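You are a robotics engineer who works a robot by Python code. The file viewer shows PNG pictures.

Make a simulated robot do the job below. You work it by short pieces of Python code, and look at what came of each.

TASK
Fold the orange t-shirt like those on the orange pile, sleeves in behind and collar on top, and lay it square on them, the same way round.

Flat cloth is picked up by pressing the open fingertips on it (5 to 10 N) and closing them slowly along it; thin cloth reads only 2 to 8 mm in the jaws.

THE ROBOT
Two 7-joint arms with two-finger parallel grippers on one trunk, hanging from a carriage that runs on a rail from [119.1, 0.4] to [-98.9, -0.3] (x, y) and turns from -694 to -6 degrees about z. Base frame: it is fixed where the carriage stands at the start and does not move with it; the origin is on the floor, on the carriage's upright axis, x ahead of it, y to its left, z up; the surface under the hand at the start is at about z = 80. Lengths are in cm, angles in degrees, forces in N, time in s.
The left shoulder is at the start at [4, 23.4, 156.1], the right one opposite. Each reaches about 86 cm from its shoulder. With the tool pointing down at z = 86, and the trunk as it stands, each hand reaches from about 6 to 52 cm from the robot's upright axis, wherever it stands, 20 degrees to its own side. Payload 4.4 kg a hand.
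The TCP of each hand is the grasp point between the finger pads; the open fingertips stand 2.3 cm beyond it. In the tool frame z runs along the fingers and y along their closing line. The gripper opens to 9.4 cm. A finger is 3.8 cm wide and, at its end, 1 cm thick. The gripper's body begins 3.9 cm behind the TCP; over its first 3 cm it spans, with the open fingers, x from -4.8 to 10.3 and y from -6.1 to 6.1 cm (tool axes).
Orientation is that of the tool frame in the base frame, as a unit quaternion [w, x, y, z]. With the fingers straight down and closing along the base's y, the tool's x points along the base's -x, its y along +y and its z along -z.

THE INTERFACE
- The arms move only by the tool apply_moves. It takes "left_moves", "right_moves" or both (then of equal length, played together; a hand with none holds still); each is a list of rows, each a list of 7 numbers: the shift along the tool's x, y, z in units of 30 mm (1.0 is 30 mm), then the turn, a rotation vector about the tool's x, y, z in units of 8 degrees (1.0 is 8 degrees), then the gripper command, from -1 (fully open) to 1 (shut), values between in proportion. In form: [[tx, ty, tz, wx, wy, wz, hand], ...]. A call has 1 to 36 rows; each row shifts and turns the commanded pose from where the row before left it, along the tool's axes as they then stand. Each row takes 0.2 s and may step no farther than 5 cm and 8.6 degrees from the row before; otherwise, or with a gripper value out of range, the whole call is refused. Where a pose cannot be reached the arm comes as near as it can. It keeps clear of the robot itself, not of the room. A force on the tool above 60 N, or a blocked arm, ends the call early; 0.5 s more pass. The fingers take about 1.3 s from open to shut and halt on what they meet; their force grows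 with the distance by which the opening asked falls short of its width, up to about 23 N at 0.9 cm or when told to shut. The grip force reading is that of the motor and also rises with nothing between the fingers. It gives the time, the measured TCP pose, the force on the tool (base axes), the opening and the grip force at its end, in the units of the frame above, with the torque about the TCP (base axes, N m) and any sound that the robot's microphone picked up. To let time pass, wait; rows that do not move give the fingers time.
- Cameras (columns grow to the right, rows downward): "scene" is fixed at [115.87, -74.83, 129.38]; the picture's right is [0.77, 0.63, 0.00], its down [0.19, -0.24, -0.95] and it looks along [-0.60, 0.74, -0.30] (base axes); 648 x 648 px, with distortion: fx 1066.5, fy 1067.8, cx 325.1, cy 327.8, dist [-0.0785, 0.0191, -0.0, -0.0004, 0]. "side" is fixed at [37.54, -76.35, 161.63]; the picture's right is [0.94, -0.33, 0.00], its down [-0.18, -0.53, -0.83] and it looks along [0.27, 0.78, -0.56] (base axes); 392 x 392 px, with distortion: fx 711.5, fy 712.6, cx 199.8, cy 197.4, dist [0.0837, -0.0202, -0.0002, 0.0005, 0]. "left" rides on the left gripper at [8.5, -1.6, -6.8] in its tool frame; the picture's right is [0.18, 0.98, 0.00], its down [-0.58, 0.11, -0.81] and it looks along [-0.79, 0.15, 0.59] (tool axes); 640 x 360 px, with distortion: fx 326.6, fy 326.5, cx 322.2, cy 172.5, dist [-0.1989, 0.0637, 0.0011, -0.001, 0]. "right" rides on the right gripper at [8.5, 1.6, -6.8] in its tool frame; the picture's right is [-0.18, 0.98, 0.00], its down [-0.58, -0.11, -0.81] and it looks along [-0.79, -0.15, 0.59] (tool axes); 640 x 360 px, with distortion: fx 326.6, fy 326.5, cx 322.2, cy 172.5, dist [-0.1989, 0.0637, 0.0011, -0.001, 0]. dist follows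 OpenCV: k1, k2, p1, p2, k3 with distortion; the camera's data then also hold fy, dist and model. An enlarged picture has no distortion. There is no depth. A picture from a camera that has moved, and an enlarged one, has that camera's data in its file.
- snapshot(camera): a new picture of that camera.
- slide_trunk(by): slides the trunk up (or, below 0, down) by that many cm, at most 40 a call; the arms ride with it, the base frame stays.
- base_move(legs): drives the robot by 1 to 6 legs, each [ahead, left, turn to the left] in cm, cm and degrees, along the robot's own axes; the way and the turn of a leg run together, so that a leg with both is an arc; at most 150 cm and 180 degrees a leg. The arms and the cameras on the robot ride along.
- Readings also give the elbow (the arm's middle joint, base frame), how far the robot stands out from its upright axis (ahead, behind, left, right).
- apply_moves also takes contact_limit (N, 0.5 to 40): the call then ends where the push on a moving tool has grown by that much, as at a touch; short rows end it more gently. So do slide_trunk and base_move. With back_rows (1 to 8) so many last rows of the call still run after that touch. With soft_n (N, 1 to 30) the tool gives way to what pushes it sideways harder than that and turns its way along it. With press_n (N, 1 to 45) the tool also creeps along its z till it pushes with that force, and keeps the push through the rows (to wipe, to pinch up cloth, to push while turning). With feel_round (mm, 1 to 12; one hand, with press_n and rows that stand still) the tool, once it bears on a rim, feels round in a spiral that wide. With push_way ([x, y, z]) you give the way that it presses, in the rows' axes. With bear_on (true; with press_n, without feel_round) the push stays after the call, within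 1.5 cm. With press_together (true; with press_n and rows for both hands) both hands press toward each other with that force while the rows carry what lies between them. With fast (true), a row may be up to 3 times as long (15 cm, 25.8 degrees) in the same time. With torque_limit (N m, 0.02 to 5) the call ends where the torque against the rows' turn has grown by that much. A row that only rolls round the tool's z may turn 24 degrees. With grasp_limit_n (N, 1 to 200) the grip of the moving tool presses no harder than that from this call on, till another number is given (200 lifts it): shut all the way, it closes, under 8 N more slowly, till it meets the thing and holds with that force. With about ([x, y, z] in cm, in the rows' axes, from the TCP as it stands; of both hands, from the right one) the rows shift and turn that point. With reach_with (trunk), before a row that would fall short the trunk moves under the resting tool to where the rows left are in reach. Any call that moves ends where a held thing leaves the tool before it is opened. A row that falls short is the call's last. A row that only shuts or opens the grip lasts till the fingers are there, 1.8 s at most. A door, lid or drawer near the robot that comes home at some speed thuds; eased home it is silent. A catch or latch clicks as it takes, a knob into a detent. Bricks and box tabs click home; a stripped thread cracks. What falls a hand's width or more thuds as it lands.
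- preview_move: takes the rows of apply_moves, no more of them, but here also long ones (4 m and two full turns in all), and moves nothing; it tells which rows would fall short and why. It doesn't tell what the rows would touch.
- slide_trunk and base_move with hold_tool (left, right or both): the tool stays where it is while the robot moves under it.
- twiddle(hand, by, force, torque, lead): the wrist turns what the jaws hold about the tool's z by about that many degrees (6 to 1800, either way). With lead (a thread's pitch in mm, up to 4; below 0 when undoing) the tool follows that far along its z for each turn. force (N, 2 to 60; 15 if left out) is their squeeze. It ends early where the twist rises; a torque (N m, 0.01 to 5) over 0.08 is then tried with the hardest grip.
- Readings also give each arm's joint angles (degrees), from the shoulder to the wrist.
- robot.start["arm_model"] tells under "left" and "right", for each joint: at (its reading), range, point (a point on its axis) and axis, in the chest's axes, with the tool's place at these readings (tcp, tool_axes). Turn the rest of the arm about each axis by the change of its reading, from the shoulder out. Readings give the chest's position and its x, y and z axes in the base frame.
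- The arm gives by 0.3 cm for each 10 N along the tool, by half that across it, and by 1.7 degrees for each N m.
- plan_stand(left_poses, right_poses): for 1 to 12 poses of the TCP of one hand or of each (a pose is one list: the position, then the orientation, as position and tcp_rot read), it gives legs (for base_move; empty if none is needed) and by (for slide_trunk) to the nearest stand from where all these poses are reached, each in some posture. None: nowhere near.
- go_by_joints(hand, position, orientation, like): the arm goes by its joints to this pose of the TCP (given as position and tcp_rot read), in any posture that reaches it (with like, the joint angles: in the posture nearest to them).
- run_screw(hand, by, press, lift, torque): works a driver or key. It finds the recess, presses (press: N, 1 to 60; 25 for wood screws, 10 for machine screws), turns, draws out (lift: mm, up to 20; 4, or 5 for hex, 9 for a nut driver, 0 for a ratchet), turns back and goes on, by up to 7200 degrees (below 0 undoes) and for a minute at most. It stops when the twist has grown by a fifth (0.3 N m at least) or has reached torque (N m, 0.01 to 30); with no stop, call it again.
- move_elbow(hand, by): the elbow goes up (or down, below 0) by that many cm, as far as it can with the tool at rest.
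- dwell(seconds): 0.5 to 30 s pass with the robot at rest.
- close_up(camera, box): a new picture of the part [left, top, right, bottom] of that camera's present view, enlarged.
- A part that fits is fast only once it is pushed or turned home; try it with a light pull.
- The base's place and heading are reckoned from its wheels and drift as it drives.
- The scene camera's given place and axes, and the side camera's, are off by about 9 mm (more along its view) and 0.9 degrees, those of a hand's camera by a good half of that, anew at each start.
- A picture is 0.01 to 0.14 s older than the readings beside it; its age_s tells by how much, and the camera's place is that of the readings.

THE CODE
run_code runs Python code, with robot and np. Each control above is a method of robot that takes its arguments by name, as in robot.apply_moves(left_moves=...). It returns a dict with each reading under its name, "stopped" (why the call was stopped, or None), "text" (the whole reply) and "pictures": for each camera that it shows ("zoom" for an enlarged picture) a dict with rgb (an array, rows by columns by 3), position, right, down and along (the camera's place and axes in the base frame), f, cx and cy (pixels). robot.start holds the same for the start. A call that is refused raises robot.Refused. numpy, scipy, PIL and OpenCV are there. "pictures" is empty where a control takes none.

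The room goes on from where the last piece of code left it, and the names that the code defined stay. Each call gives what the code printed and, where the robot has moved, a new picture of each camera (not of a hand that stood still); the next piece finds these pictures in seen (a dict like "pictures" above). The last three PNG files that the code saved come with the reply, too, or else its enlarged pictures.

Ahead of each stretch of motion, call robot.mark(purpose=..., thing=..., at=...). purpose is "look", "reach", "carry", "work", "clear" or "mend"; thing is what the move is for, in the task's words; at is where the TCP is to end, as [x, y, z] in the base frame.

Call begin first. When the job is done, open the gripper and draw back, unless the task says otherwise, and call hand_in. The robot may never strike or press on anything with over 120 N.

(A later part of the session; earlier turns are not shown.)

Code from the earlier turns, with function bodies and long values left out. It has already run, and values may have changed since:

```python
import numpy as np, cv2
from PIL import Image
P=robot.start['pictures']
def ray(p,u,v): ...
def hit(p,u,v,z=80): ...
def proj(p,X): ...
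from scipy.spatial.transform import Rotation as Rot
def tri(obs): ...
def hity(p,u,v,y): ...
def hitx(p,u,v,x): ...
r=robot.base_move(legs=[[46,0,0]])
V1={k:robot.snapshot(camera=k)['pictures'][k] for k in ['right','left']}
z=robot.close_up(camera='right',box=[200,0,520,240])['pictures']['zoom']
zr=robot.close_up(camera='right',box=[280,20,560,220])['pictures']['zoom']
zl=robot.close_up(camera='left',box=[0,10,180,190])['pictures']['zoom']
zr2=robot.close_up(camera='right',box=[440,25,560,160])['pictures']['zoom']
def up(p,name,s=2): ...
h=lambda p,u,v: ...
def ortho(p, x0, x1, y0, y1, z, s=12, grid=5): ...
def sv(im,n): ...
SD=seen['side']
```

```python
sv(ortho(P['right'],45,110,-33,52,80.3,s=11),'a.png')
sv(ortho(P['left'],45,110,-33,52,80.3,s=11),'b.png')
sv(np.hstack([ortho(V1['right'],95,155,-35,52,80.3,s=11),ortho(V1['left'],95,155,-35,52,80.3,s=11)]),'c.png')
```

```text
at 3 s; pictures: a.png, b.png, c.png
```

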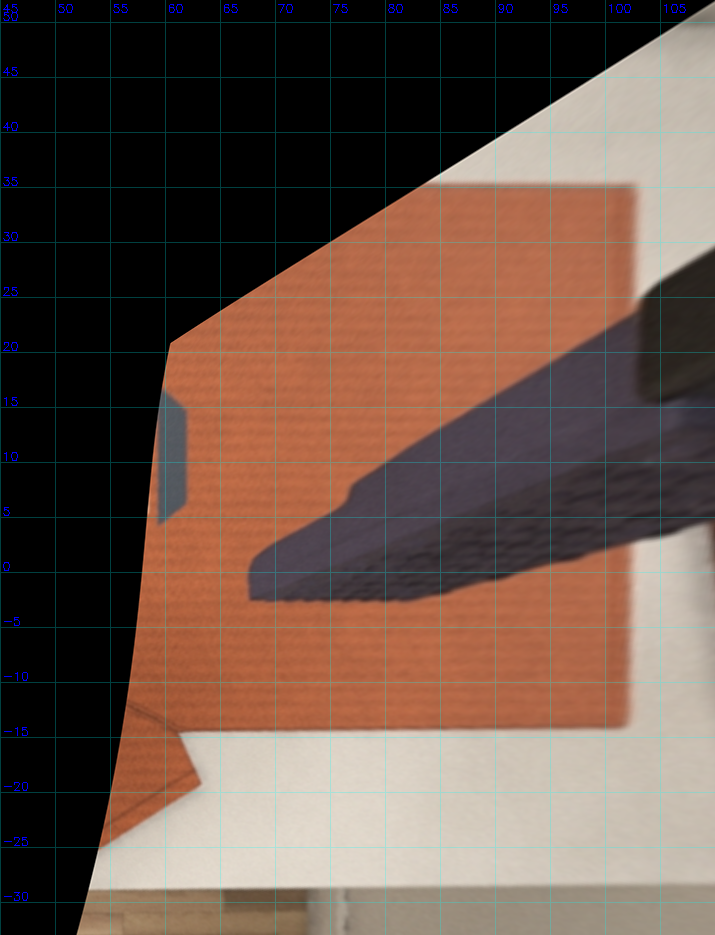

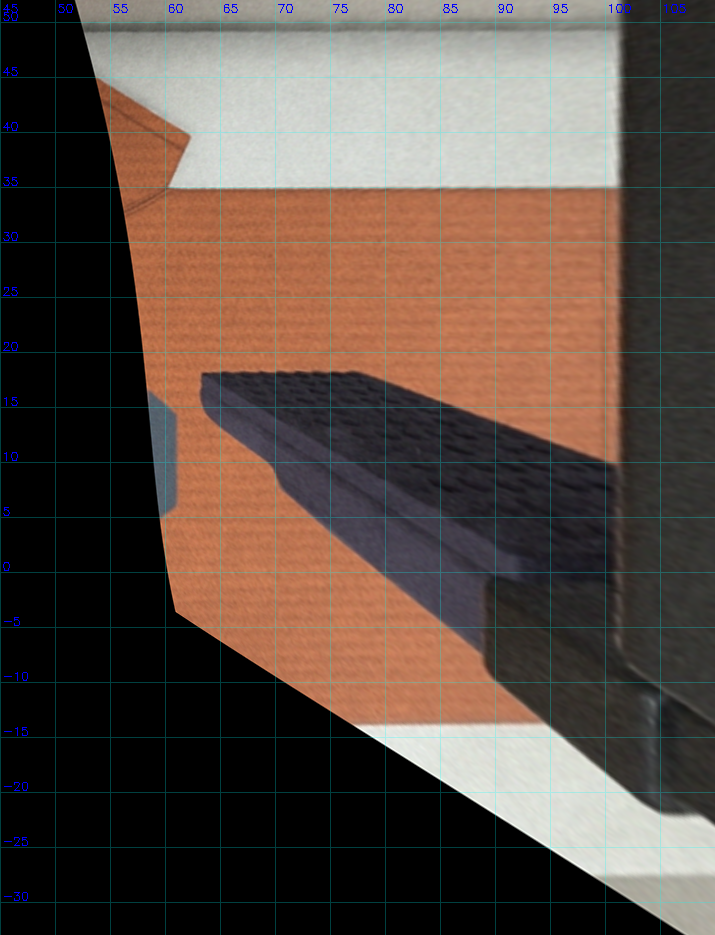

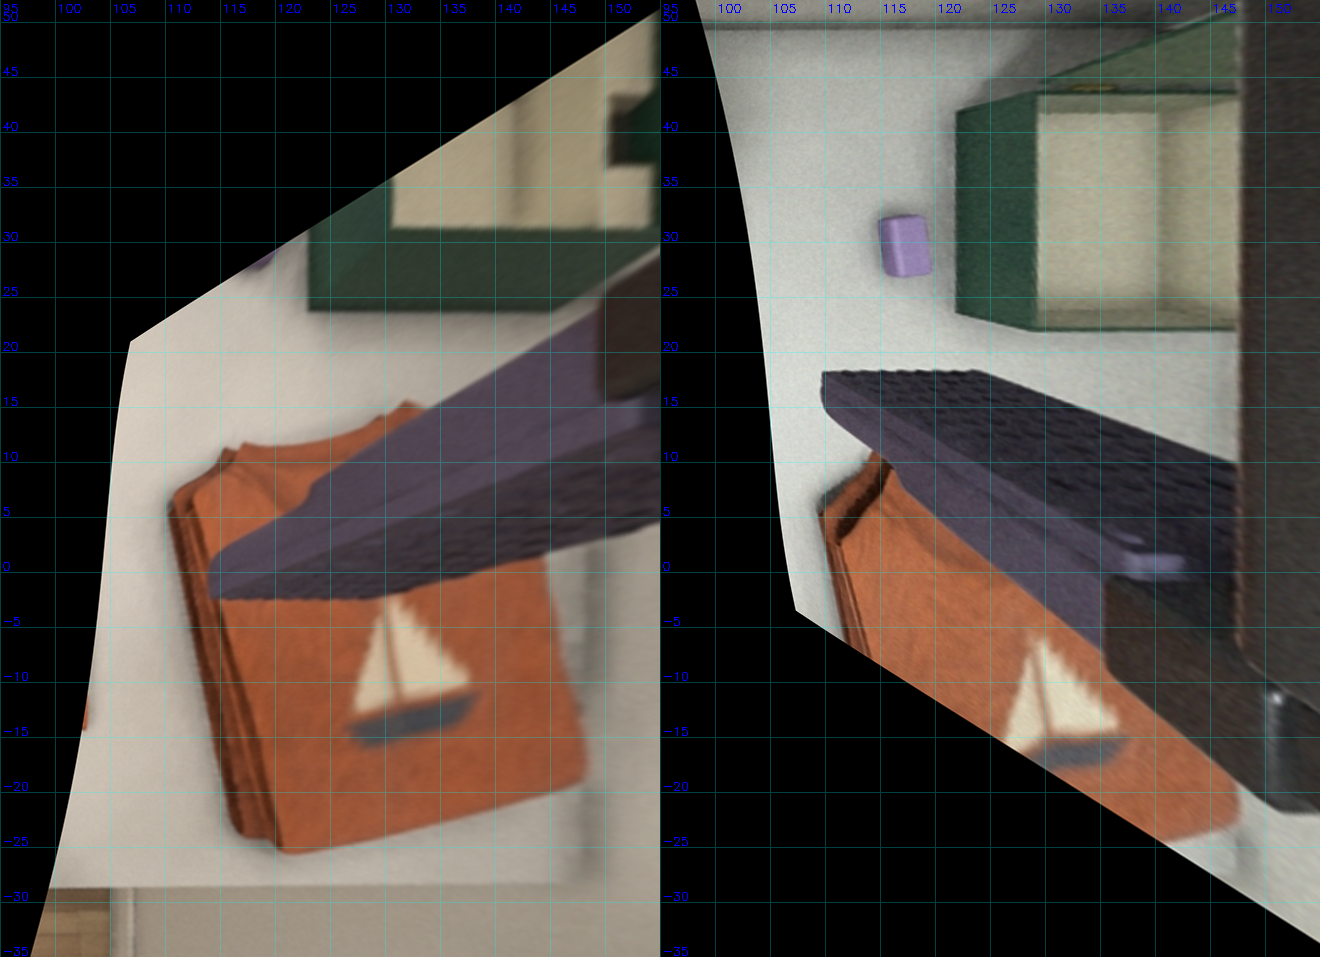

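```python
from scipy.optimize import least_squares
def o2p(p,px,py,x0,y1,s,z=80.3): return proj(p,[x0+px/s,y1-py/s,z])[0]
obs=[]
def add(cam,p,x0,d,y1=52,s=11):
    for n,(a,b) in d.items(): obs.append((cam,p,n,o2p(p,a,b,x0,y1,s)))
add('scene',P['scene'],25,dict(tip=(259,473),sb=(365,407),ss=(368,528),h1=(374,403),h2=(403,427),h3=(405,517),h4=(378,539),aL=(395,207),aR=(405,745),tL=(270,62),tR=(284,886),cL=(415,152),cR=(425,795),nL=(91,401),nR=(94,567)))
add('side',SD,25,dict(tip=(257,445),sb=(367,380),ss=(368,504),h1=(377,375),h2=(406,400),h3=(407,493),h4=(379,516),aL=(396,171),tL=(272,21),cL=(420,112),hL=(861,170)))
add('right',P['right'],45,dict(h2=(186,411),h3=(187,503),h4=(158,525),aR=(179,732),cR=(202,784),hL=(638,184),hR=(630,728)))
add('left',P['left'],45,dict(h2=(177,414),h3=(177,506),aL=(168,188),cL=(191,135)))
add('right',V1['right'],95,dict(hR=(87,730),gb=(308,311)))
add('left',V1['left'],95,dict(gb=(956-660,313)))
for n,a,b in [('p_tip',(652,466),(372,470)),('p_far',(510,555),(265,550)),('p_near',(452,447),(28,378)),('p_hull',(497,565),(250,560)),('p_sh',(938,142),(368,126)),('p_h1',(897,134),(352,112)),('p_h0',(913,94),(416,80)),('tc',(253,663),(100,645))]:
    obs.append(('right',zr,n,np.array(a)/2)); obs.append(('left',zl,n,np.array(b)/2))
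names=sorted(set(o[2] for o in obs)); cams=['scene','side','right','left']
def corr(p,c):
    R=np.array([p['right'],p['down'],p['along']],float)
    R2=Rot.from_rotvec(np.radians(c[3:])).as_matrix().T@R
    q=dict(p); q['position']=np.array(p['position'])+c[:3]@R; q['right'],q['down'],q['along']=R2; return q
X0=[]
for n in names:
    o=[o for o in obs if o[2]==n][0]; X0.append(hit(o[1],*o[3],83 if n.startswith('p_') else 80.3))
def res(x):
    C=x[:24].reshape(4,6); z0=x[24]; X=x[25:].reshape(-1,3); r=[]
    for cam,p,n,uv in obs:
        q=corr(p,C[cams.index(cam)]); sg=0.7*(p['f']/P[cam]['f'])*(2 if n.startswith('p_') or n=='tc' else 1)
        r+=list((proj(q,X[names.index(n)])[0]-uv)/sg)
    for i,n in enumerate(names):
        if n in('gb','tc'): r.append((X[i,2]-z0+.4)/.15)
        elif not n.startswith('p_'): r.append((X[i,2]-z0)/.15)
    for i in range(4):
        k=1 if i<2 else .55
        r+=list(C[i,:3]/(.6*k))+list(C[i,3:]/(.55*k))
    r.append((z0-80.4)/.5)
    return np.array(r)
sol=least_squares(res,np.r_[np.zeros(24),80.4,np.ravel(X0)])
CAL=dict(zip(cams,sol.x[:24].reshape(4,6))); print(CAL,sol.x[24],sol.cost)
XX=dict(zip(names,sol.x[25:].reshape(-1,3)))
for n in names: print(n,XX[n])
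cz=corr(zr,CAL['right'])
for n,q_ in dict(nb=(197,397),fb=(378,652),fb2=(400,654),fe=(685,598),sh=(938,142),c1=(1027,218),c2=(994,440),cm=(970,350)).items(): print(n,hit(cz,q_[0]/2,q_[1]/2,83.3),hit(cz,q_[0]/2,q_[1]/2,82.5))
sv(np.hstack([ortho(corr(V1['right'],CAL['right']),100,155,-35,25,83.3),ortho(corr(V1['left'],CAL['left']),100,155,-35,25,83.3)]),'a.png')
```

```text
{'scene': array([-0.42, -0.13, -0.37,  0.16,  0.51,  0.19]), 'side': array([-0.09,  0.06,  0.13, -0.39,  0.1 , -0.  ]), 'right': array([ 0.02, -0.18, -0.2 , -0.21, -0.25, -0.33]), 'left': array([-0.01,  0.26,  0.2 , -0.12,  0.14, -0.17])} 80.18209567160454 8.920740319122988
aL [60.84 35.04 80.09]
aR [ 61.34 -14.75  80.04]
cL [62.86 39.89 80.2 ]
cR [ 63.32 -19.53  80.16]
gb [122.95  23.61  79.87]
h1 [59.   16.55 80.24]
h2 [61.66 14.34 80.22]
h3 [61.75  5.99 80.25]
h4 [59.21  4.05 80.19]
hL [102.57  34.83  80.18]
hR [102.81 -14.54  80.12]
nL [32.76 17.21 80.18]
nR [32.94  1.86 80.18]
p_far [133.93 -10.23  82.99]
p_h0 [110.1    5.23  80.19]
p_h1 [110.37   4.11  82.13]
p_hull [134.46 -11.    83.25]
p_near [123.81 -13.06  83.22]
p_sh [110.18   5.11  83.11]
p_tip [127.63  -2.99  82.66]
sb [58.14 16.21 80.22]
ss [58.26  5.14 80.17]
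tL [49.59 48.25 80.21]
tR [ 50.28 -27.79  80.18]
tc [149.47 -28.44  79.75]
tip [48.22 10.38 80.18]
nb [118.02 -24.65  83.3 ] [118.8  -24.89  82.5 ]
fb [142.92 -18.79  83.3 ] [144.28 -18.9   82.5 ]
fb2 [143.42 -17.4   83.3 ] [144.8  -17.47  82.5 ]
fe [139.73   0.06  83.3 ] [141.03   0.4   82.5 ]
sh [110.16   5.05  83.3 ] [110.75   5.51  82.5 ]
c1 [114.25   9.5   83.3 ] [114.94  10.06  82.5 ]
c2 [127.8  13.   83.3] [128.81  13.64  82.5 ]
cm [121.24   9.76  83.3 ] [122.1   10.33  82.5 ]
at 3 s; pictures: a.png
```

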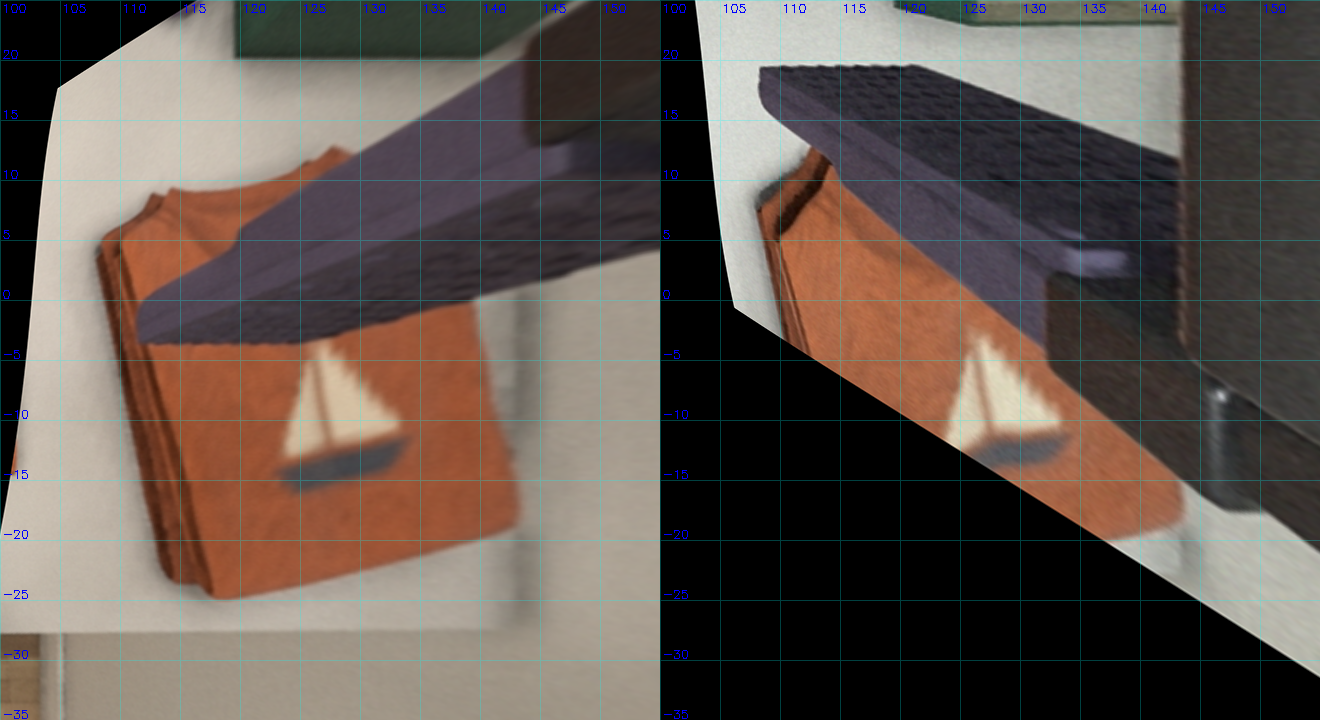

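```python
from scipy.spatial.transform import Slerp
ST=dict(r)
def Rq(q): return Rot.from_quat([q[1],q[2],q[3],q[0]])
def qR(R): x=R.as_quat(); return [float(x[3]),float(x[0]),float(x[1]),float(x[2])]
DOWN=Rq([0,0,1,0])
def ori(yaw,tilt=0,tdir=0):
    # yaw: where the camera looks; tilt: the hand's back leans toward tdir
    ax=np.array([-np.sin(np.radians(tdir)),np.cos(np.radians(tdir)),0])
    return Rot.from_rotvec(ax*np.radians(tilt))*Rot.from_euler('z',yaw,degrees=True)*DOWN
def pose(h): return np.array(ST[h+'_position'],float),Rq(ST[h+'_tcp_rot'])
def G(w): return float(np.clip(1-2*w/9.4,-1,1))
def rows_from(p,R,seq):
    out=[]
    for p2,R2,g in seq:
        out.append([float(v) for v in list(R.inv().apply(np.array(p2)-p)/3)+list(np.degrees((R.inv()*R2).as_rotvec())/8)+[g]]); p,R=np.array(p2,float),R2
    return out
def ease(n,a=0.25):
    t=(np.arange(n)+.5)/n; v=np.minimum(1,np.minimum(t,1-t)/a+.15); return np.cumsum(v)/v.sum()
def curve(keys,n,a=0.25,smooth=True):
    # keys: (pos,Rot,grip); runs through them by path length
    from scipy.interpolate import PchipInterpolator, interp1d
    Pp=np.array([k[0] for k in keys],float)
    d=[max(np.linalg.norm(Pp[i+1]-Pp[i]),np.degrees((keys[i][1].inv()*keys[i+1][1]).magnitude())*.45,1e-3) for i in range(len(keys)-1)]
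    u=np.r_[0,np.cumsum(d)]/sum(d); u[-1]=1
    f=PchipInterpolator(u,Pp) if smooth and len(keys)>2 else interp1d(u,Pp,axis=0)
    sl=Slerp(u,Rot.concatenate([k[1] for k in keys])); e=np.clip(ease(n,a),0,1)
    return [(f(t),sl(t),float(np.interp(t,u,[k[2] for k in keys]))) for t in e]
def mk(h,keys,n,g0,**kw):
    p,R=pose(h); return rows_from(p,R,curve([(p,R,g0)]+keys,n,**kw))
def chk(rows):
    a=np.array(rows); return np.linalg.norm(a[:,:3],axis=1).max()*3,np.linalg.norm(a[:,3:6],axis=1).max()*8
def do(r_):
    global ST
    ST=dict(r_); print(r_['text']); return r_
cx=46.39
L=mk('left',[([cx+24,24,111],ori(-90),G(6))],16,-1); Rr=mk('right',[([cx+24,-26,111],ori(90),G(6))],16,-1)
print(chk(L),chk(Rr))
pv=robot.preview_move(left_moves=L,right_moves=Rr); print({k:v for k,v in pv.items() if k!='pictures'})
cS=corr(P['scene'],CAL['scene'])
for zz in (79,79.8,80.5): print(zz,hit(cS,334,350,zz),hit(cS,173,414,zz),hit(cS,378,338,zz),hit(cS,35,484,zz))
print(hit(cS,384,339,79.8),hit(cS,0,503,79.8))
```

```text
(np.float64(1.9634746842062456), np.float64(6.844106463878338)) (np.float64(1.9368358504669656), np.float64(6.844106463878338))
{'stopped': None, 'text': 'every row is in reach', 'every row is in reach': ''}
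79 [23.3  41.65 79.  ] [23.04  9.42 79.  ] [25.01 50.32 79.  ] [ 26.06 -13.92  79.  ]
79.8 [24.76 39.8  79.8 ] [24.5   8.08 79.8 ] [26.45 48.34 79.8 ] [ 27.48 -14.89  79.8 ]
80.5 [26.04 38.19 80.5 ] [25.79  6.9  80.5 ] [27.7 46.6 80.5] [ 28.72 -15.74  80.5 ]
[27.43 48.51 79.8 ] [ 28.35 -19.92  79.8 ]
at 3 s; pictures: scene, side
```

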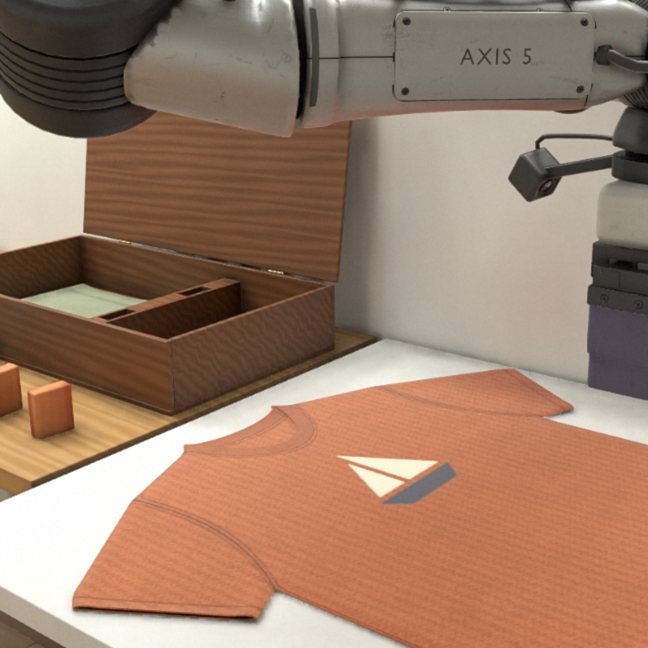

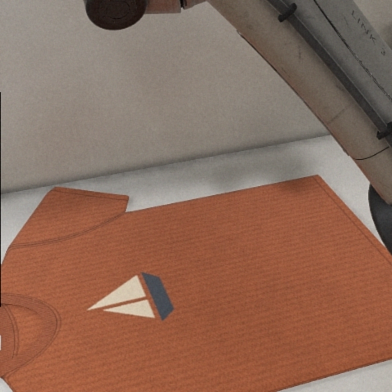

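```python
L=mk('left',[([cx+24,24,98],ori(-90),G(6))],16,-1); Rr=mk('right',[([cx+24,-27,98],ori(90),G(6))],16,-1)
print(chk(L),chk(Rr),robot.preview_move(left_moves=L,right_moves=Rr)['text'])
robot.mark(purpose='reach',thing='orange t-shirt',at=[46,24,98])
r=robot.apply_moves(left_moves=L[:9],right_moves=Rr[:9]); print(r['stands out'],r['left_elbow'],r['right_elbow'])
ST=dict(r)
if r['stands out'][2]<=46 and not r['stopped']:
    r=do(robot.apply_moves(left_moves=L[9:],right_moves=Rr[9:]))
```

```text
(np.float64(2.174235452276137), np.float64(6.844106463878338)) (np.float64(2.1836749183754427), np.float64(6.844106463878338)) every row is in reach
[40.0, 9.0, 50.0, 56.0] [51.5, 42.5, 123.59] [63.7, -48.01, 131.0]
at 6 s; pictures: scene, right, left, side
```

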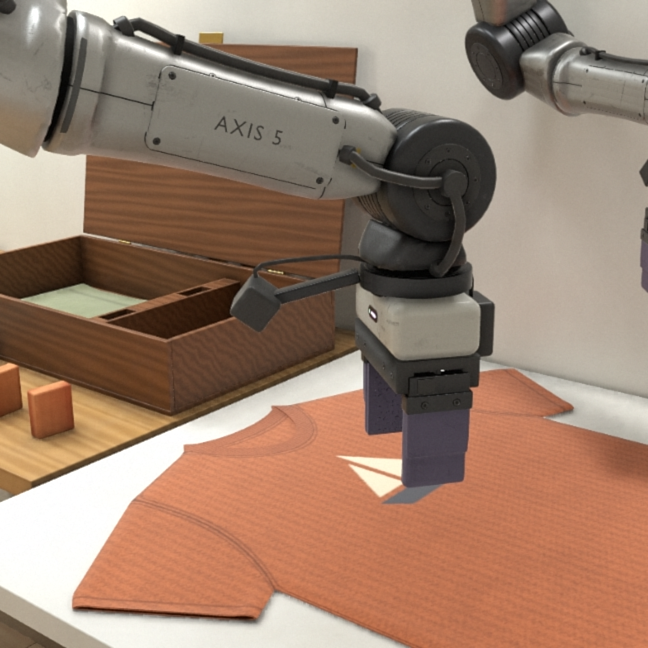

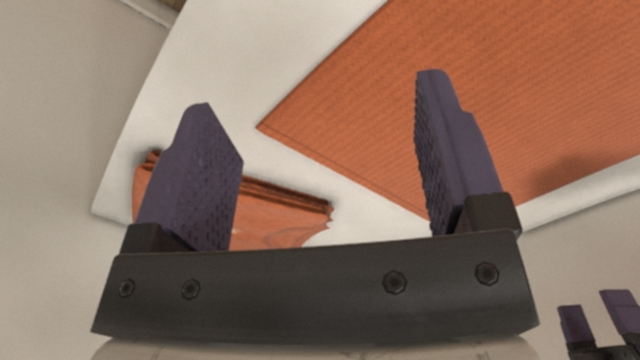

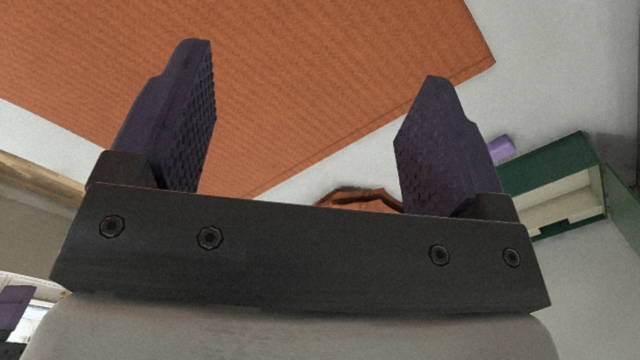

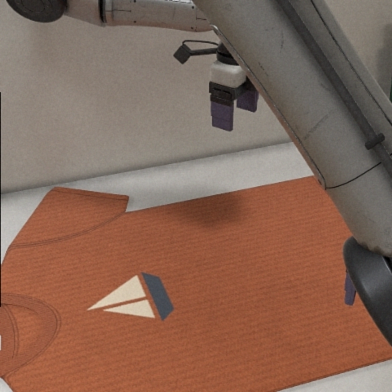

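```python
print(r['text'])
AM=robot.start['arm_model']
def fk(h,q):
    m=AM[h]; T=np.eye(4); pts=[];axs=[]
    for i in range(7):
        a=np.array(m['axis'][i]);a=a/np.linalg.norm(a);p=np.array(m['point'][i])
        pts.append(T[:3,:3]@p+T[:3,3]); axs.append(T[:3,:3]@a)
        Ri=Rot.from_rotvec(a*np.radians(q[i]-m['at'][i])).as_matrix()
        Ti=np.eye(4);Ti[:3,:3]=Ri;Ti[:3,3]=p-Ri@p; T=T@Ti
    return T[:3,:3]@np.array(m['tcp'])+T[:3,3], Rot.from_matrix(T[:3,:3]@np.array(m['tool_axes']).T), np.array(pts),np.array(axs)
for h_ in ('left','right'):
    p_,R_,pts,axs=fk(h_,ST[h_+'_joint angles']); print(h_,p_+ST['chest position'],qR(R_),pts[3]+ST['chest position'],axs[3])
def swivel(h,q):
    _,_,pts,_=fk(h,q); s,e,w=pts[1],pts[3],pts[5]; u=(w-s)/np.linalg.norm(w-s)
    out=np.array([0,1 if h=='left' else -1,0.]); out=out-u*(out@u); out/=np.linalg.norm(out)
    v=e-s-u*((e-s)@u); return np.degrees(np.arcsin(v@out/np.linalg.norm(v))),np.linalg.norm(v)
for h_ in ('left','right'): print(swivel(h_,AM[h_]['at']),swivel(h_,ST[h_+'_joint angles']))
z=robot.close_up(camera='side',box=[0,0,120,120])
```

```text
clock: 5.6
left_position: [80.52, 28.12, 103.22]
left_tcp_rot: [-0.001, 0.439, 0.898, 0.002]
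left_ft_force: [-0.8, 0.2, 0.1]
left_wrist_torque: [0.02, -0.03, -0.15]
left_grip_width: 7.4
left_grip_force: 0.0
left_joint angles: [-3.1, 32.4, -25.0, 105.2, 27.3, -87.5, -23.0]
left_elbow: [51.5, 42.5, 123.59]
right_position: [80.36, -22.35, 103.25]
right_tcp_rot: [0.0, -0.438, 0.899, 0.0]
right_ft_force: [-1.4, -0.6, 0.9]
right_wrist_torque: [0.0, -0.24, 0.1]
right_grip_width: 7.4
right_grip_force: 0.1
right_joint angles: [26.0, 45.6, -72.1, 105.9, 40.0, -73.5, 8.8]
right_elbow: [63.7, -48.01, 131.0]
left joints allow a turn about the tool's z of: [180.0, -160.0]
right joints allow a turn about the tool's z of: [230.0, -220.0]
trunk travel left (down, up): [-69.8, 7.2]
robot x, y, heading: [46.53, 0.33, 0.2]
stands out: [40.0, 9.0, 50.0, 56.0]
chest position: [46.42, 0.12, 156.08]
chest axes: [[1.0, 0.0002, -0.0001], [-0.0002, 1.0, -0.0001], [0.0001, 0.0001, 1.0]]
left [ 80.55  28.12 103.23] [-0.00032779849479540893, 0.43872354664664226, 0.8986194010090258, 0.0021712429891785497] [ 51.5   42.5  123.64] [-0.45 -0.77 -0.46]
right [ 80.32 -22.36 103.24] [-0.0013564285270260626, -0.4377417994111388, 0.8990996431998421, 0.0003297694132614956] [ 63.7  -47.98 131.04] [ 0.76 -0.22  0.61]
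(np.float64(21.373754293009), np.float64(22.447694207430022)) (np.float64(39.760966920196886), np.float64(25.696893787537622))
(np.float64(62.092171586973265), np.float64(22.98671923537848)) (np.float64(77.57488502222202), np.float64(25.835129896075927))
at 6 s; pictures: 022_zoom.png
```

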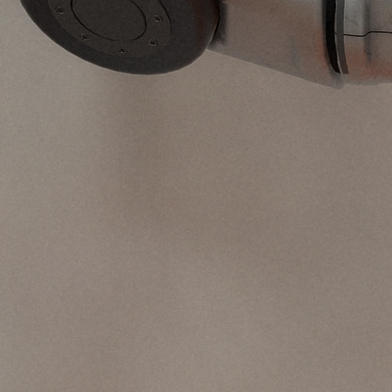

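```python
def ikstep(h,q,p,R,W=np.ones(7),q0=None,k0=0,it=30):
    q=np.array(q,float)
    for _ in range(it):
        pc,Rc,pts,axs=fk(h,q)
        e=np.r_[(p-pc)/100,(R*Rc.inv()).as_rotvec()]
        J=np.vstack([np.cross(axs,(pc-pts)/100).T,axs.T])
        Wi=np.diag(1/np.array(W)); Jp=Wi@J.T@np.linalg.inv(J@Wi@J.T+1e-6*np.eye(6))
        dq=Jp@e
        if q0 is not None and _==0: dq+=(np.eye(7)-Jp@J)@np.radians(q0-q)*k0
        q+=np.degrees(dq)
        if np.linalg.norm(e)<1e-5 and _>0: break
    return q
def simrows(h,q,rows,**kw):
    p,R,_,_=fk(h,q); out=[]
    for w in rows:
        for _ in range(2):
            p=p+R.apply(np.array(w[:3])*1.5); R=R*Rot.from_rotvec(np.radians(np.array(w[3:6])*4))
            q=ikstep(h,q,p,R,**kw)
        out.append(q)
    return np.array(out)
for h_,rows in (('left',L),('right',Rr)):
    print(h_,ST[h_+'_joint angles'])
    print(simrows(h_,AM[h_]['at'],rows[:9])[-1])
    for k0 in (.02,.1,.3):
        print(k0,simrows(h_,AM[h_]['at'],rows[:9],q0=np.array(AM[h_]['at']),k0=k0)[-1], simrows(h_,AM[h_]['at'],rows[:9],q0=np.mean(AM[h_]['range'],1),k0=k0)[-1])
```

```text
left [-3.1, 32.4, -25.0, 105.2, 27.3, -87.5, -23.0]
[ -3.66  32.42 -24.05 105.23  27.59 -87.41 -23.59]
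0.02 [ -3.62  32.5  -24.15 105.23  27.65 -87.37 -23.5 ] [ -1.34  36.24 -29.22 105.23  30.42 -85.06 -19.34]
0.1 [ -3.49  32.74 -24.46 105.23  27.83 -87.23 -23.23] [  6.5   44.39 -43.46 105.23  36.43 -78.74  -9.7 ]
0.3 [ -3.33  33.03 -24.83 105.23  28.04 -87.06 -22.92] [ 11.92  47.81 -51.95 105.23  39.08 -75.21  -5.02]
right [26.0, 45.6, -72.1, 105.9, 40.0, -73.5, 8.8]
[ 26.59  46.13 -72.58 105.72  40.41 -72.84   8.7 ]
0.02 [ 26.65  46.15 -72.67 105.72  40.43 -72.8    8.74] [ 22.52  45.08 -66.95 105.72  38.99 -75.04   5.94]
0.1 [ 26.85  46.19 -72.94 105.72  40.5  -72.7    8.87] [ 15.24  42.25 -56.55 105.72  35.91 -79.16   0.42]
0.3 [ 27.1   46.24 -73.28 105.72  40.58 -72.57   9.03] [ 13.23  41.2  -53.58 105.72  34.9  -80.36  -1.29]
at 6 s; pictures: none, as the robot has not moved
```

```python
def simpath(h,q,seq,chest,hd):
    Rc=Rot.from_euler('z',hd,degrees=True); out=[]
    for p,R,*_ in seq:
        q=ikstep(h,q,Rc.inv().apply(np.array(p)-chest),Rc.inv()*R); out.append(q)
    out=np.array(out); el=np.array([Rc.apply(fk(h,q)[2][3])+chest for q in out])
    err=max(np.linalg.norm(Rc.apply(fk(h,q)[0])+chest-s[0]) for q,s in zip(out,seq))
    return out,el,err
def margin(h,Q):
    rg=np.array(AM[h]['range']); return np.minimum(Q-rg[:,0],rg[:,1]-Q).min(0).round(0)
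def lower(h,q,by):
    q=np.array(q,float);p,R,pts,_=fk(h,q);z0=pts[3,2]
    for _ in range(600):
        pc,Rc,pts,axs=fk(h,q)
        if (pts[3,2]-z0-by)*np.sign(by)>=0: break
        J=np.vstack([np.cross(axs,(pc-pts)/100).T,axs.T]); n=np.linalg.svd(J)[2][-1]
        if (fk(h,q+n*.1)[2][3,2]-pts[3,2])*by<0: n=-n
        q=ikstep(h,q+n*.5,p,R)
    return q
ch=np.array(ST['chest position'])
for h_,bys,x_,yw,lat in (('left',(-2,-3,-3.7),39.7,0,24),('right',(-5,-9,-11),100.3,180,-27)):
  for by in bys:
    q=lower(h_,ST[h_+'_joint angles'],by); p,R=pose(h_)
    Q,el,err=simpath(h_,q,curve([(p,R,0),([cx+24,lat,98],ori(yw-90),0)],10),ch,0)
    print(h_,by,'swivel',swivel(h_,q)[0].round(),'elbow',el[0],el[-1],'r',np.linalg.norm(el[-1,:2]-ch[:2]).round(1))
    keys=[([70-lat,24,98],ori(yw),0),([x_,24,82.3],ori(yw),0),([x_,-3.5,108],ori(yw),0),([x_,24,82.3],ori(yw,35,90),0),([x_,28,90],ori(yw,35,90),0),([x_,-4,90],ori(yw),0),([x_,-4,82.3],ori(yw),0),([x_,22,108],ori(yw),0),([x_,-4,82.3],ori(yw,35,-90),0),([x_,-9,90],ori(yw,35,-90),0)]
    for cz_ in (156,151):
        Q2,el,err=simpath(h_,Q[-1],curve(keys,120,smooth=False),np.array([70,0.1,cz_]),90)
        print('   ',cz_,'margin',margin(h_,Q2),'err',round(err,2),'elbow',el.min(0),el.max(0))
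```

```text
left -2 swivel 29.0 elbow [ 49.35  38.74 121.72] [ 44.83  41.99 123.81] r 41.9
    156 margin [ -3.  21. 110.  10. 119.  23.  93.] err 0.0 elbow [ 18.9  -26.45 120.85] [ 46.83  12.4  144.22]
    151 margin [-11.  23. 111.   1. 115.  15.  99.] err 0.0 elbow [ 17.05 -29.13 116.73] [ 46.02   9.7  142.77]
left -3 swivel 23.0 elbow [ 48.49  36.15 120.73] [ 43.23  39.93 123.03] r 39.9
    156 margin [ -6.  24. 115.  10. 128.  21.  91.] err 0.0 elbow [ 21.65 -26.63 120.5 ] [ 45.34  11.92 144.34]
    151 margin [-13.  26. 116.   1. 126.  13.  97.] err 0.0 elbow [ 20.15 -29.21 116.22] [ 44.37   8.91 143.  ]
left -3.7 swivel 17.0 elbow [ 47.95  33.85 120.02] [ 42.    37.99 122.42] r 38.1
    156 margin [ -7.  26. 119.  10. 132.  20.  89.] err 0.0 elbow [ 24.13 -26.67 120.22] [ 44.29  11.55 144.29]
    151 margin [-14.  27. 120.   1. 129.  12.  95.] err 0.0 elbow [ 22.81 -29.2  115.78] [ 43.36   8.28 142.97]
right -5 swivel 58.0 elbow [ 57.22 -45.02 126.17] [ 53.48 -50.14 129.95] r 50.8
    156 margin [ 19.  48.  84.  11.  69.  33. 100.] err 0.0 elbow [107.04 -17.46 122.66] [127.27  15.74 142.01]
    151 margin [ 17.  57.  82.   2.  81.  27. 108.] err 0.0 elbow [111.93 -16.21 119.54] [128.69  14.7  139.83]
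right -9 swivel 39.0 elbow [ 52.11 -39.47 122.2 ] [ 47.65 -46.79 126.87] r 46.9
    156 margin [  7.  14. 102.  11.  95.  25.  95.] err 0.0 elbow [ 89.12 -25.42 121.4 ] [124.73  13.19 143.11]
    151 margin [  2.  14. 103.   2.  83.  18. 103.] err 0.0 elbow [ 88.43 -28.01 117.58] [126.89  11.24 141.19]
right -11 swivel 26.0 elbow [ 49.43 -34.31 120.16] [ 43.84 -42.95 124.72] r 43.1
    156 margin [ -3.  23. 112.  11. 124.  21.  92.] err 0.0 elbow [ 93.98 -26.55 120.67] [119.76  12.   143.61]
    151 margin [-10.  24. 114.   2. 121.  14.  98.] err 0.0 elbow [ 94.83 -29.18 116.45] [121.58   9.4  142.14]
at 6 s; pictures: none, as the robot has not moved
```

```python
robot.mark(purpose='reach',thing='orange t-shirt',at=[47,24,98])
r=robot.move_elbow(hand='left',by=-3.2); ST=dict(r); print(r['stands out'],r['left_elbow'],r['stopped'])
L=mk('left',[([cx+24,23,98],ori(-90),G(6))],8,G(7.4),a=.2); Rr=mk('right',[([cx+24,-27,98],ori(90),G(6))],8,G(7.4),a=.2)
Q=simrows('left',ST['left_joint angles'],L); ey=max(fk('left',q)[2][3,1] for q in Q); print(chk(L),chk(Rr),ey)
if ey<40.5:
    r=do(robot.apply_moves(left_moves=L,right_moves=Rr))
```

```text
[40.0, 9.0, 43.0, 56.0] [48.8, 35.8, 120.6] None
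(np.float64(1.8128910021458156), np.float64(5.494498409198152)) (np.float64(1.7650090859813496), np.float64(5.494378437832187)) 39.257615005386874
clock: 8.8
left_position: [70.34, 22.93, 98.03]
left_tcp_rot: [0.004, 0.706, 0.708, 0.0]
left_ft_force: [-1.1, 0.9, -0.8]
left_wrist_torque: [0.05, -0.21, -0.06]
left_grip_width: 6.0
left_grip_force: 0.1
left_joint angles: [-17.1, 26.7, -26.9, 108.1, 14.8, -79.9, -57.8]
left_elbow: [43.1, 39.1, 122.7]
right_position: [70.42, -27.03, 98.05]
right_tcp_rot: [0.001, -0.705, 0.709, -0.001]
right_ft_force: [-0.3, 0.2, 1.2]
right_wrist_torque: [0.02, -0.12, 0.09]
right_grip_width: 5.99
right_grip_force: 0.0
right_joint angles: [21.4, 53.4, -84.6, 107.7, 30.1, -59.4, -19.7]
right_elbow: [59.8, -51.5, 133.1]
left joints allow a turn about the tool's z of: [200.0, -110.0]
right joints allow a turn about the tool's z of: [280.0, -190.0]
trunk travel left (down, up): [-69.8, 7.2]
robot x, y, heading: [46.53, 0.33, 0.2]
stands out: [29.0, 10.0, 47.0, 59.0]
chest position: [46.43, 0.13, 156.1]
chest axes: [[1.0, 0.0003, 0.0], [-0.0003, 1.0, 0.0], [0.0, 0.0, 1.0]]
at 9 s; pictures: scene, right, left, side
```

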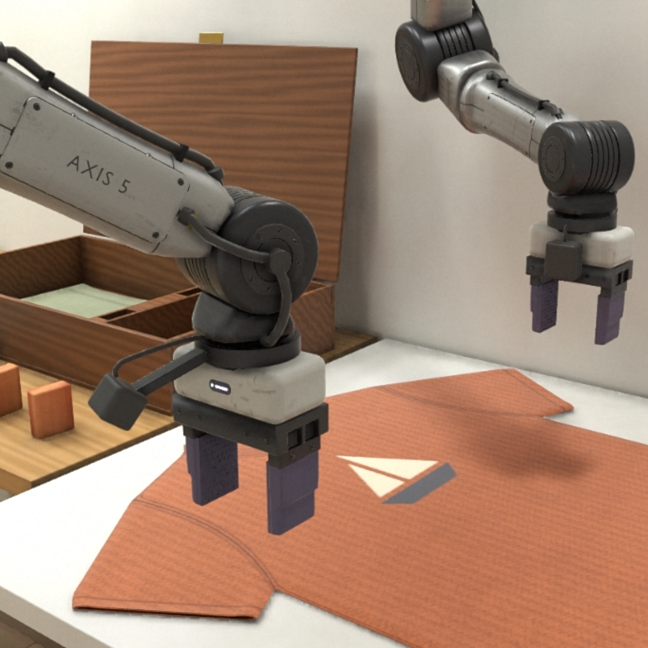

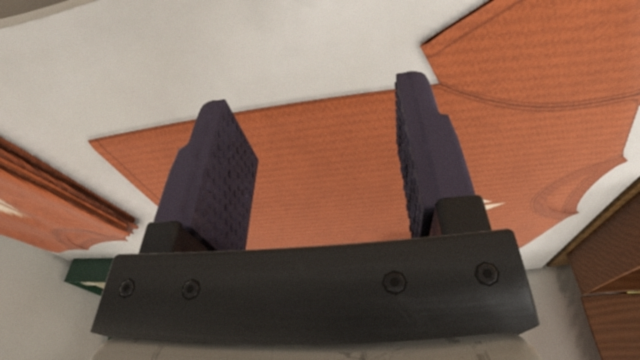

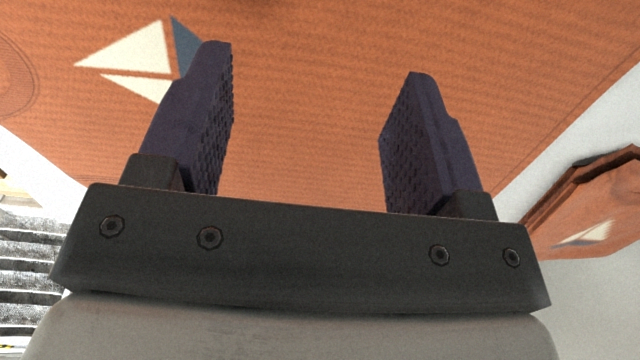

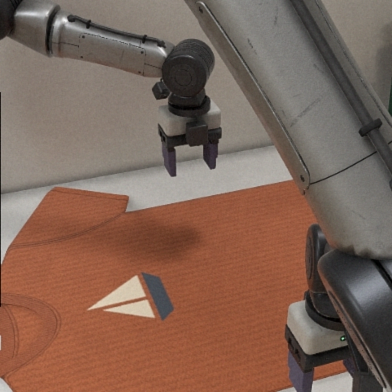

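```python
V2=dict(seen)
robot.mark(purpose='reach',thing='orange t-shirt',at=[47,24,98])
r=do(robot.base_move(legs=[[23.5,0,0],[0,0,90]]))
```

```text
clock: 14.2
left_position: [46.8, 24.11, 98.02]
left_tcp_rot: [0.004, -0.003, 1.0, 0.002]
left_ft_force: [0.4, -3.3, -0.7]
left_wrist_torque: [0.33, 0.07, -0.12]
left_grip_width: 6.0
left_grip_force: 0.0
left_joint angles: [-16.9, 26.7, -26.9, 108.0, 15.0, -80.0, -57.8]
left_elbow: [30.7, -3.2, 122.7]
right_position: [96.77, 24.27, 98.03]
right_tcp_rot: [-0.001, 1.0, -0.002, 0.0]
right_ft_force: [-0.1, -1.0, 0.7]
right_wrist_torque: [0.24, -0.06, 0.03]
right_grip_width: 5.99
right_grip_force: 0.1
right_joint angles: [21.3, 53.4, -84.6, 107.7, 30.1, -59.5, -19.6]
right_elbow: [121.3, 13.7, 133.1]
trunk travel left (down, up): [-69.8, 7.2]
robot x, y, heading: [69.59, 0.01, 90.4]
stands out: [29.0, 10.0, 47.0, 59.0]
chest position: [69.69, 0.22, 156.1]
chest axes: [[-0.0034, 1.0, 0.0], [-1.0, -0.0034, 0.0001], [0.0001, 0.0, 1.0]]
at 14 s; pictures: scene, right, left, side
```

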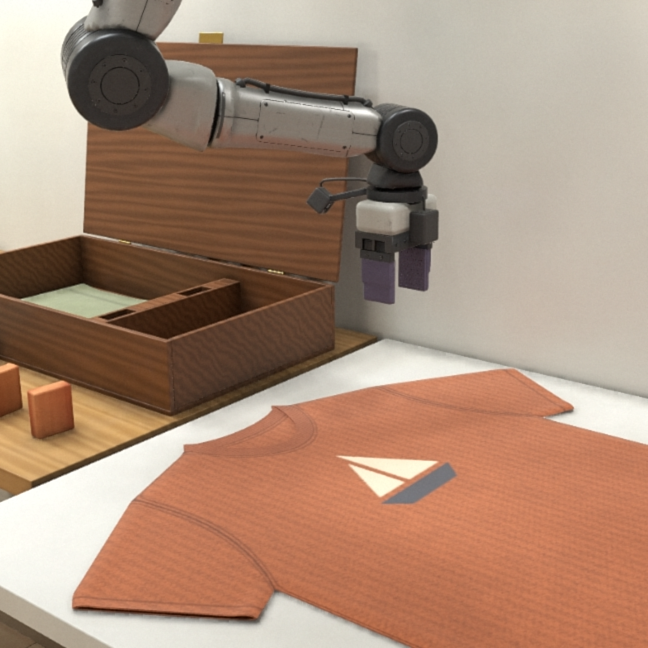

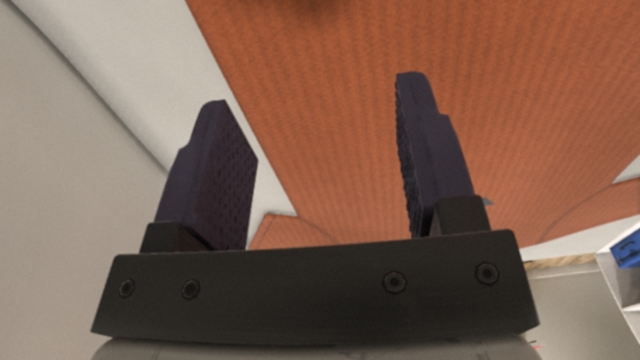

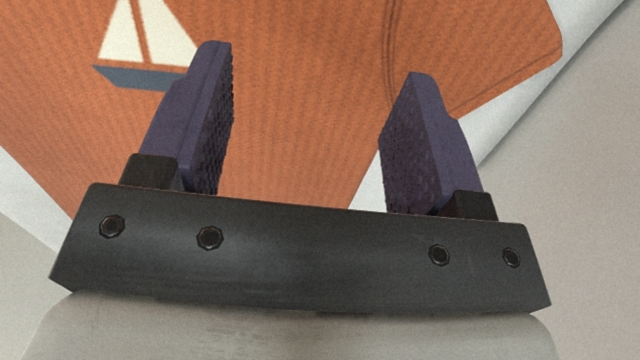

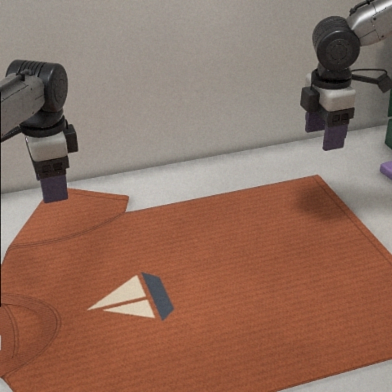

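```python
V3=dict(seen)
def C(k,p=None): return corr(seen[k] if p is None else p,CAL[k])
def draw(im,pts,x0,y1,s,col=(0,255,0)):
    for X in pts: cv2.circle(im,(int((X[0]-x0)*s),int((y1-X[1])*s)),3,col,-1)
    return im
pts=[v for k,v in XX.items() if not k.startswith('p_')]
ims=[draw(ortho(C(k,p),25,110,-33,52,80.2,s=8),pts,25,52,8) for k,p in (('left',V3['left']),('right',V3['right']),('right',V2['right']),('scene',V3['scene']))]
draw(ims[3],[(39.7,24.1)],25,52,8,(0,0,255))
sv(np.vstack([np.hstack(ims[:2]),np.hstack(ims[2:])]),'a.png')
```

```text
at 14 s; pictures: a.png
```

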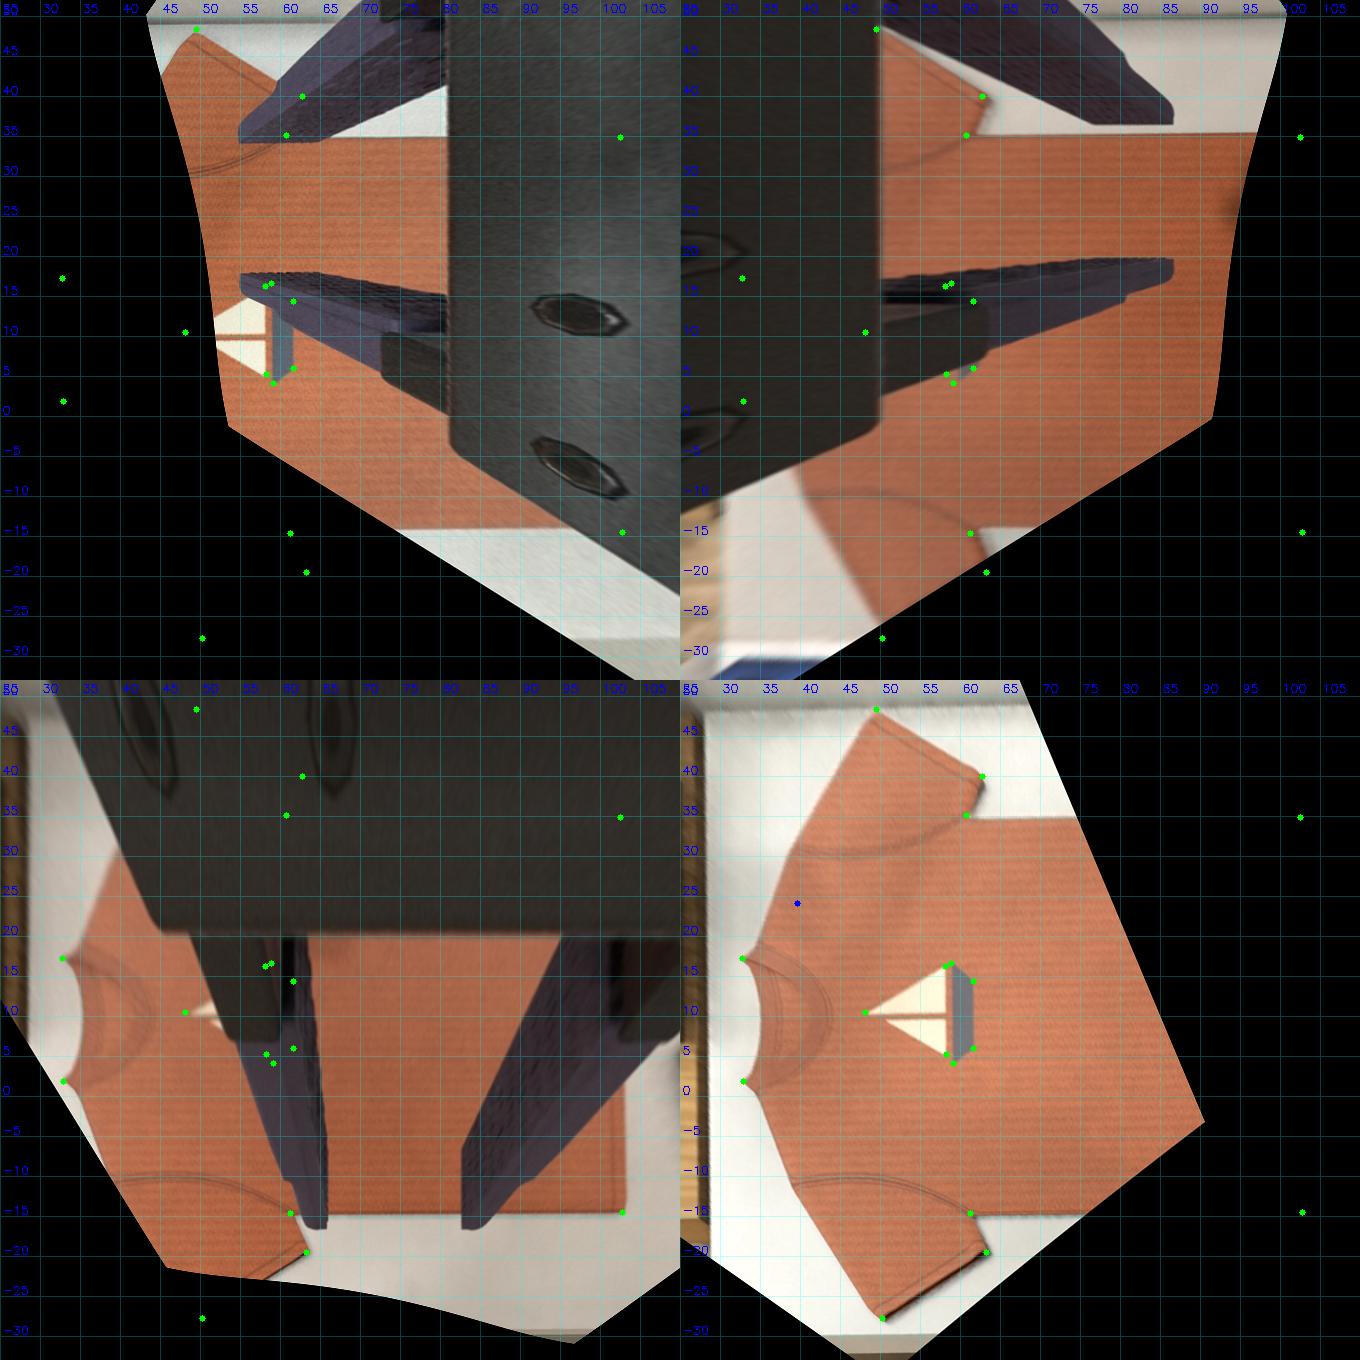

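```python
robot.mark(purpose='reach',thing='orange t-shirt, far fold line',at=[39.5,24.1,82.4])
L=mk('left',[([40.2,24.1,89],ori(0),G(6)),([39.5,24.1,83.3],ori(0),G(6))],10,G(6)); Rr=mk('right',[([100,24.1,89],ori(180),G(6)),([100.3,24.1,83.3],ori(180),G(6))],10,G(6))
print(chk(L),chk(Rr))
r=robot.apply_moves(left_moves=L,right_moves=Rr); ST=dict(r)
def brief(r):
    print('t',r['clock'],'stop',r['stopped'])
    for h in ('left','right'): print(' ',h,r[h+'_position'],'F',r[h+'_ft_force'],'w',r[h+'_grip_width'],r[h+'_grip_force'],'elb',r[h+'_elbow'],'q',r[h+'_joint angles'])
brief(r)
if not r['stopped']:
    still=[[0,0,0,0,0,0,G(6)]]*6
    r=do(robot.apply_moves(left_moves=still,right_moves=still,press_n=7))
```

```text
(np.float64(2.2077454921794564), np.float64(0.11392183044333201)) (np.float64(1.909837179443664), np.float64(0.04984315056536787))
t 16.6 stop None
  left [39.51, 24.12, 83.29] F [-0.2, -2.3, 1.1] w 6.0 0.1 elb [32.0, 1.2, 121.5] q [-9.4, 24.6, -28.6, 71.8, 20.9, -53.1, -69.5]
  right [100.35, 24.05, 83.29] F [0.1, -1.0, 1.0] w 5.99 0.1 elb [114.9, 13.6, 126.9] q [17.2, 40.1, -86.4, 72.0, 33.1, -37.5, -29.9]
clock: 18.2
left_position: [39.54, 24.16, 82.56]
left_tcp_rot: [0.001, 0.001, 1.0, -0.002]
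left_ft_force: [-0.6, -3.0, 4.6]
left_mean force: [-0.37, -2.38, 1.44]
left_wrist_torque: [0.14, -0.07, -0.03]
left_grip_width: 6.0
left_grip_force: 0.1
left_joint angles: [-8.6, 24.0, -28.9, 69.5, 21.0, -51.8, -70.1]
left_elbow: [32.4, 1.6, 121.3]
right_position: [100.37, 24.05, 82.59]
right_tcp_rot: [-0.001, 1.0, -0.002, 0.001]
right_ft_force: [0.7, -2.8, 6.3]
right_mean force: [0.21, -1.5, 2.13]
right_wrist_torque: [0.23, -0.11, 0.07]
right_grip_width: 5.99
right_grip_force: 0.1
right_joint angles: [17.2, 39.0, -86.5, 69.7, 33.6, -36.5, -30.6]
right_elbow: [114.3, 13.7, 126.5]
left joints allow a turn about the tool's z of: [200.0, -170.0]
right joints allow a turn about the tool's z of: [290.0, -200.0]
trunk travel left (down, up): [-69.8, 7.2]
robot x, y, heading: [69.59, 0.01, 90.3]
stands out: [30.0, 9.0, 45.0, 52.0]
chest position: [69.7, 0.21, 156.12]
chest axes: [[-0.0024, 1.0, -0.0001], [-1.0, -0.0024, 0.0], [0.0, 0.0001, 1.0]]
at 18 s; pictures: scene, right, left, side
```

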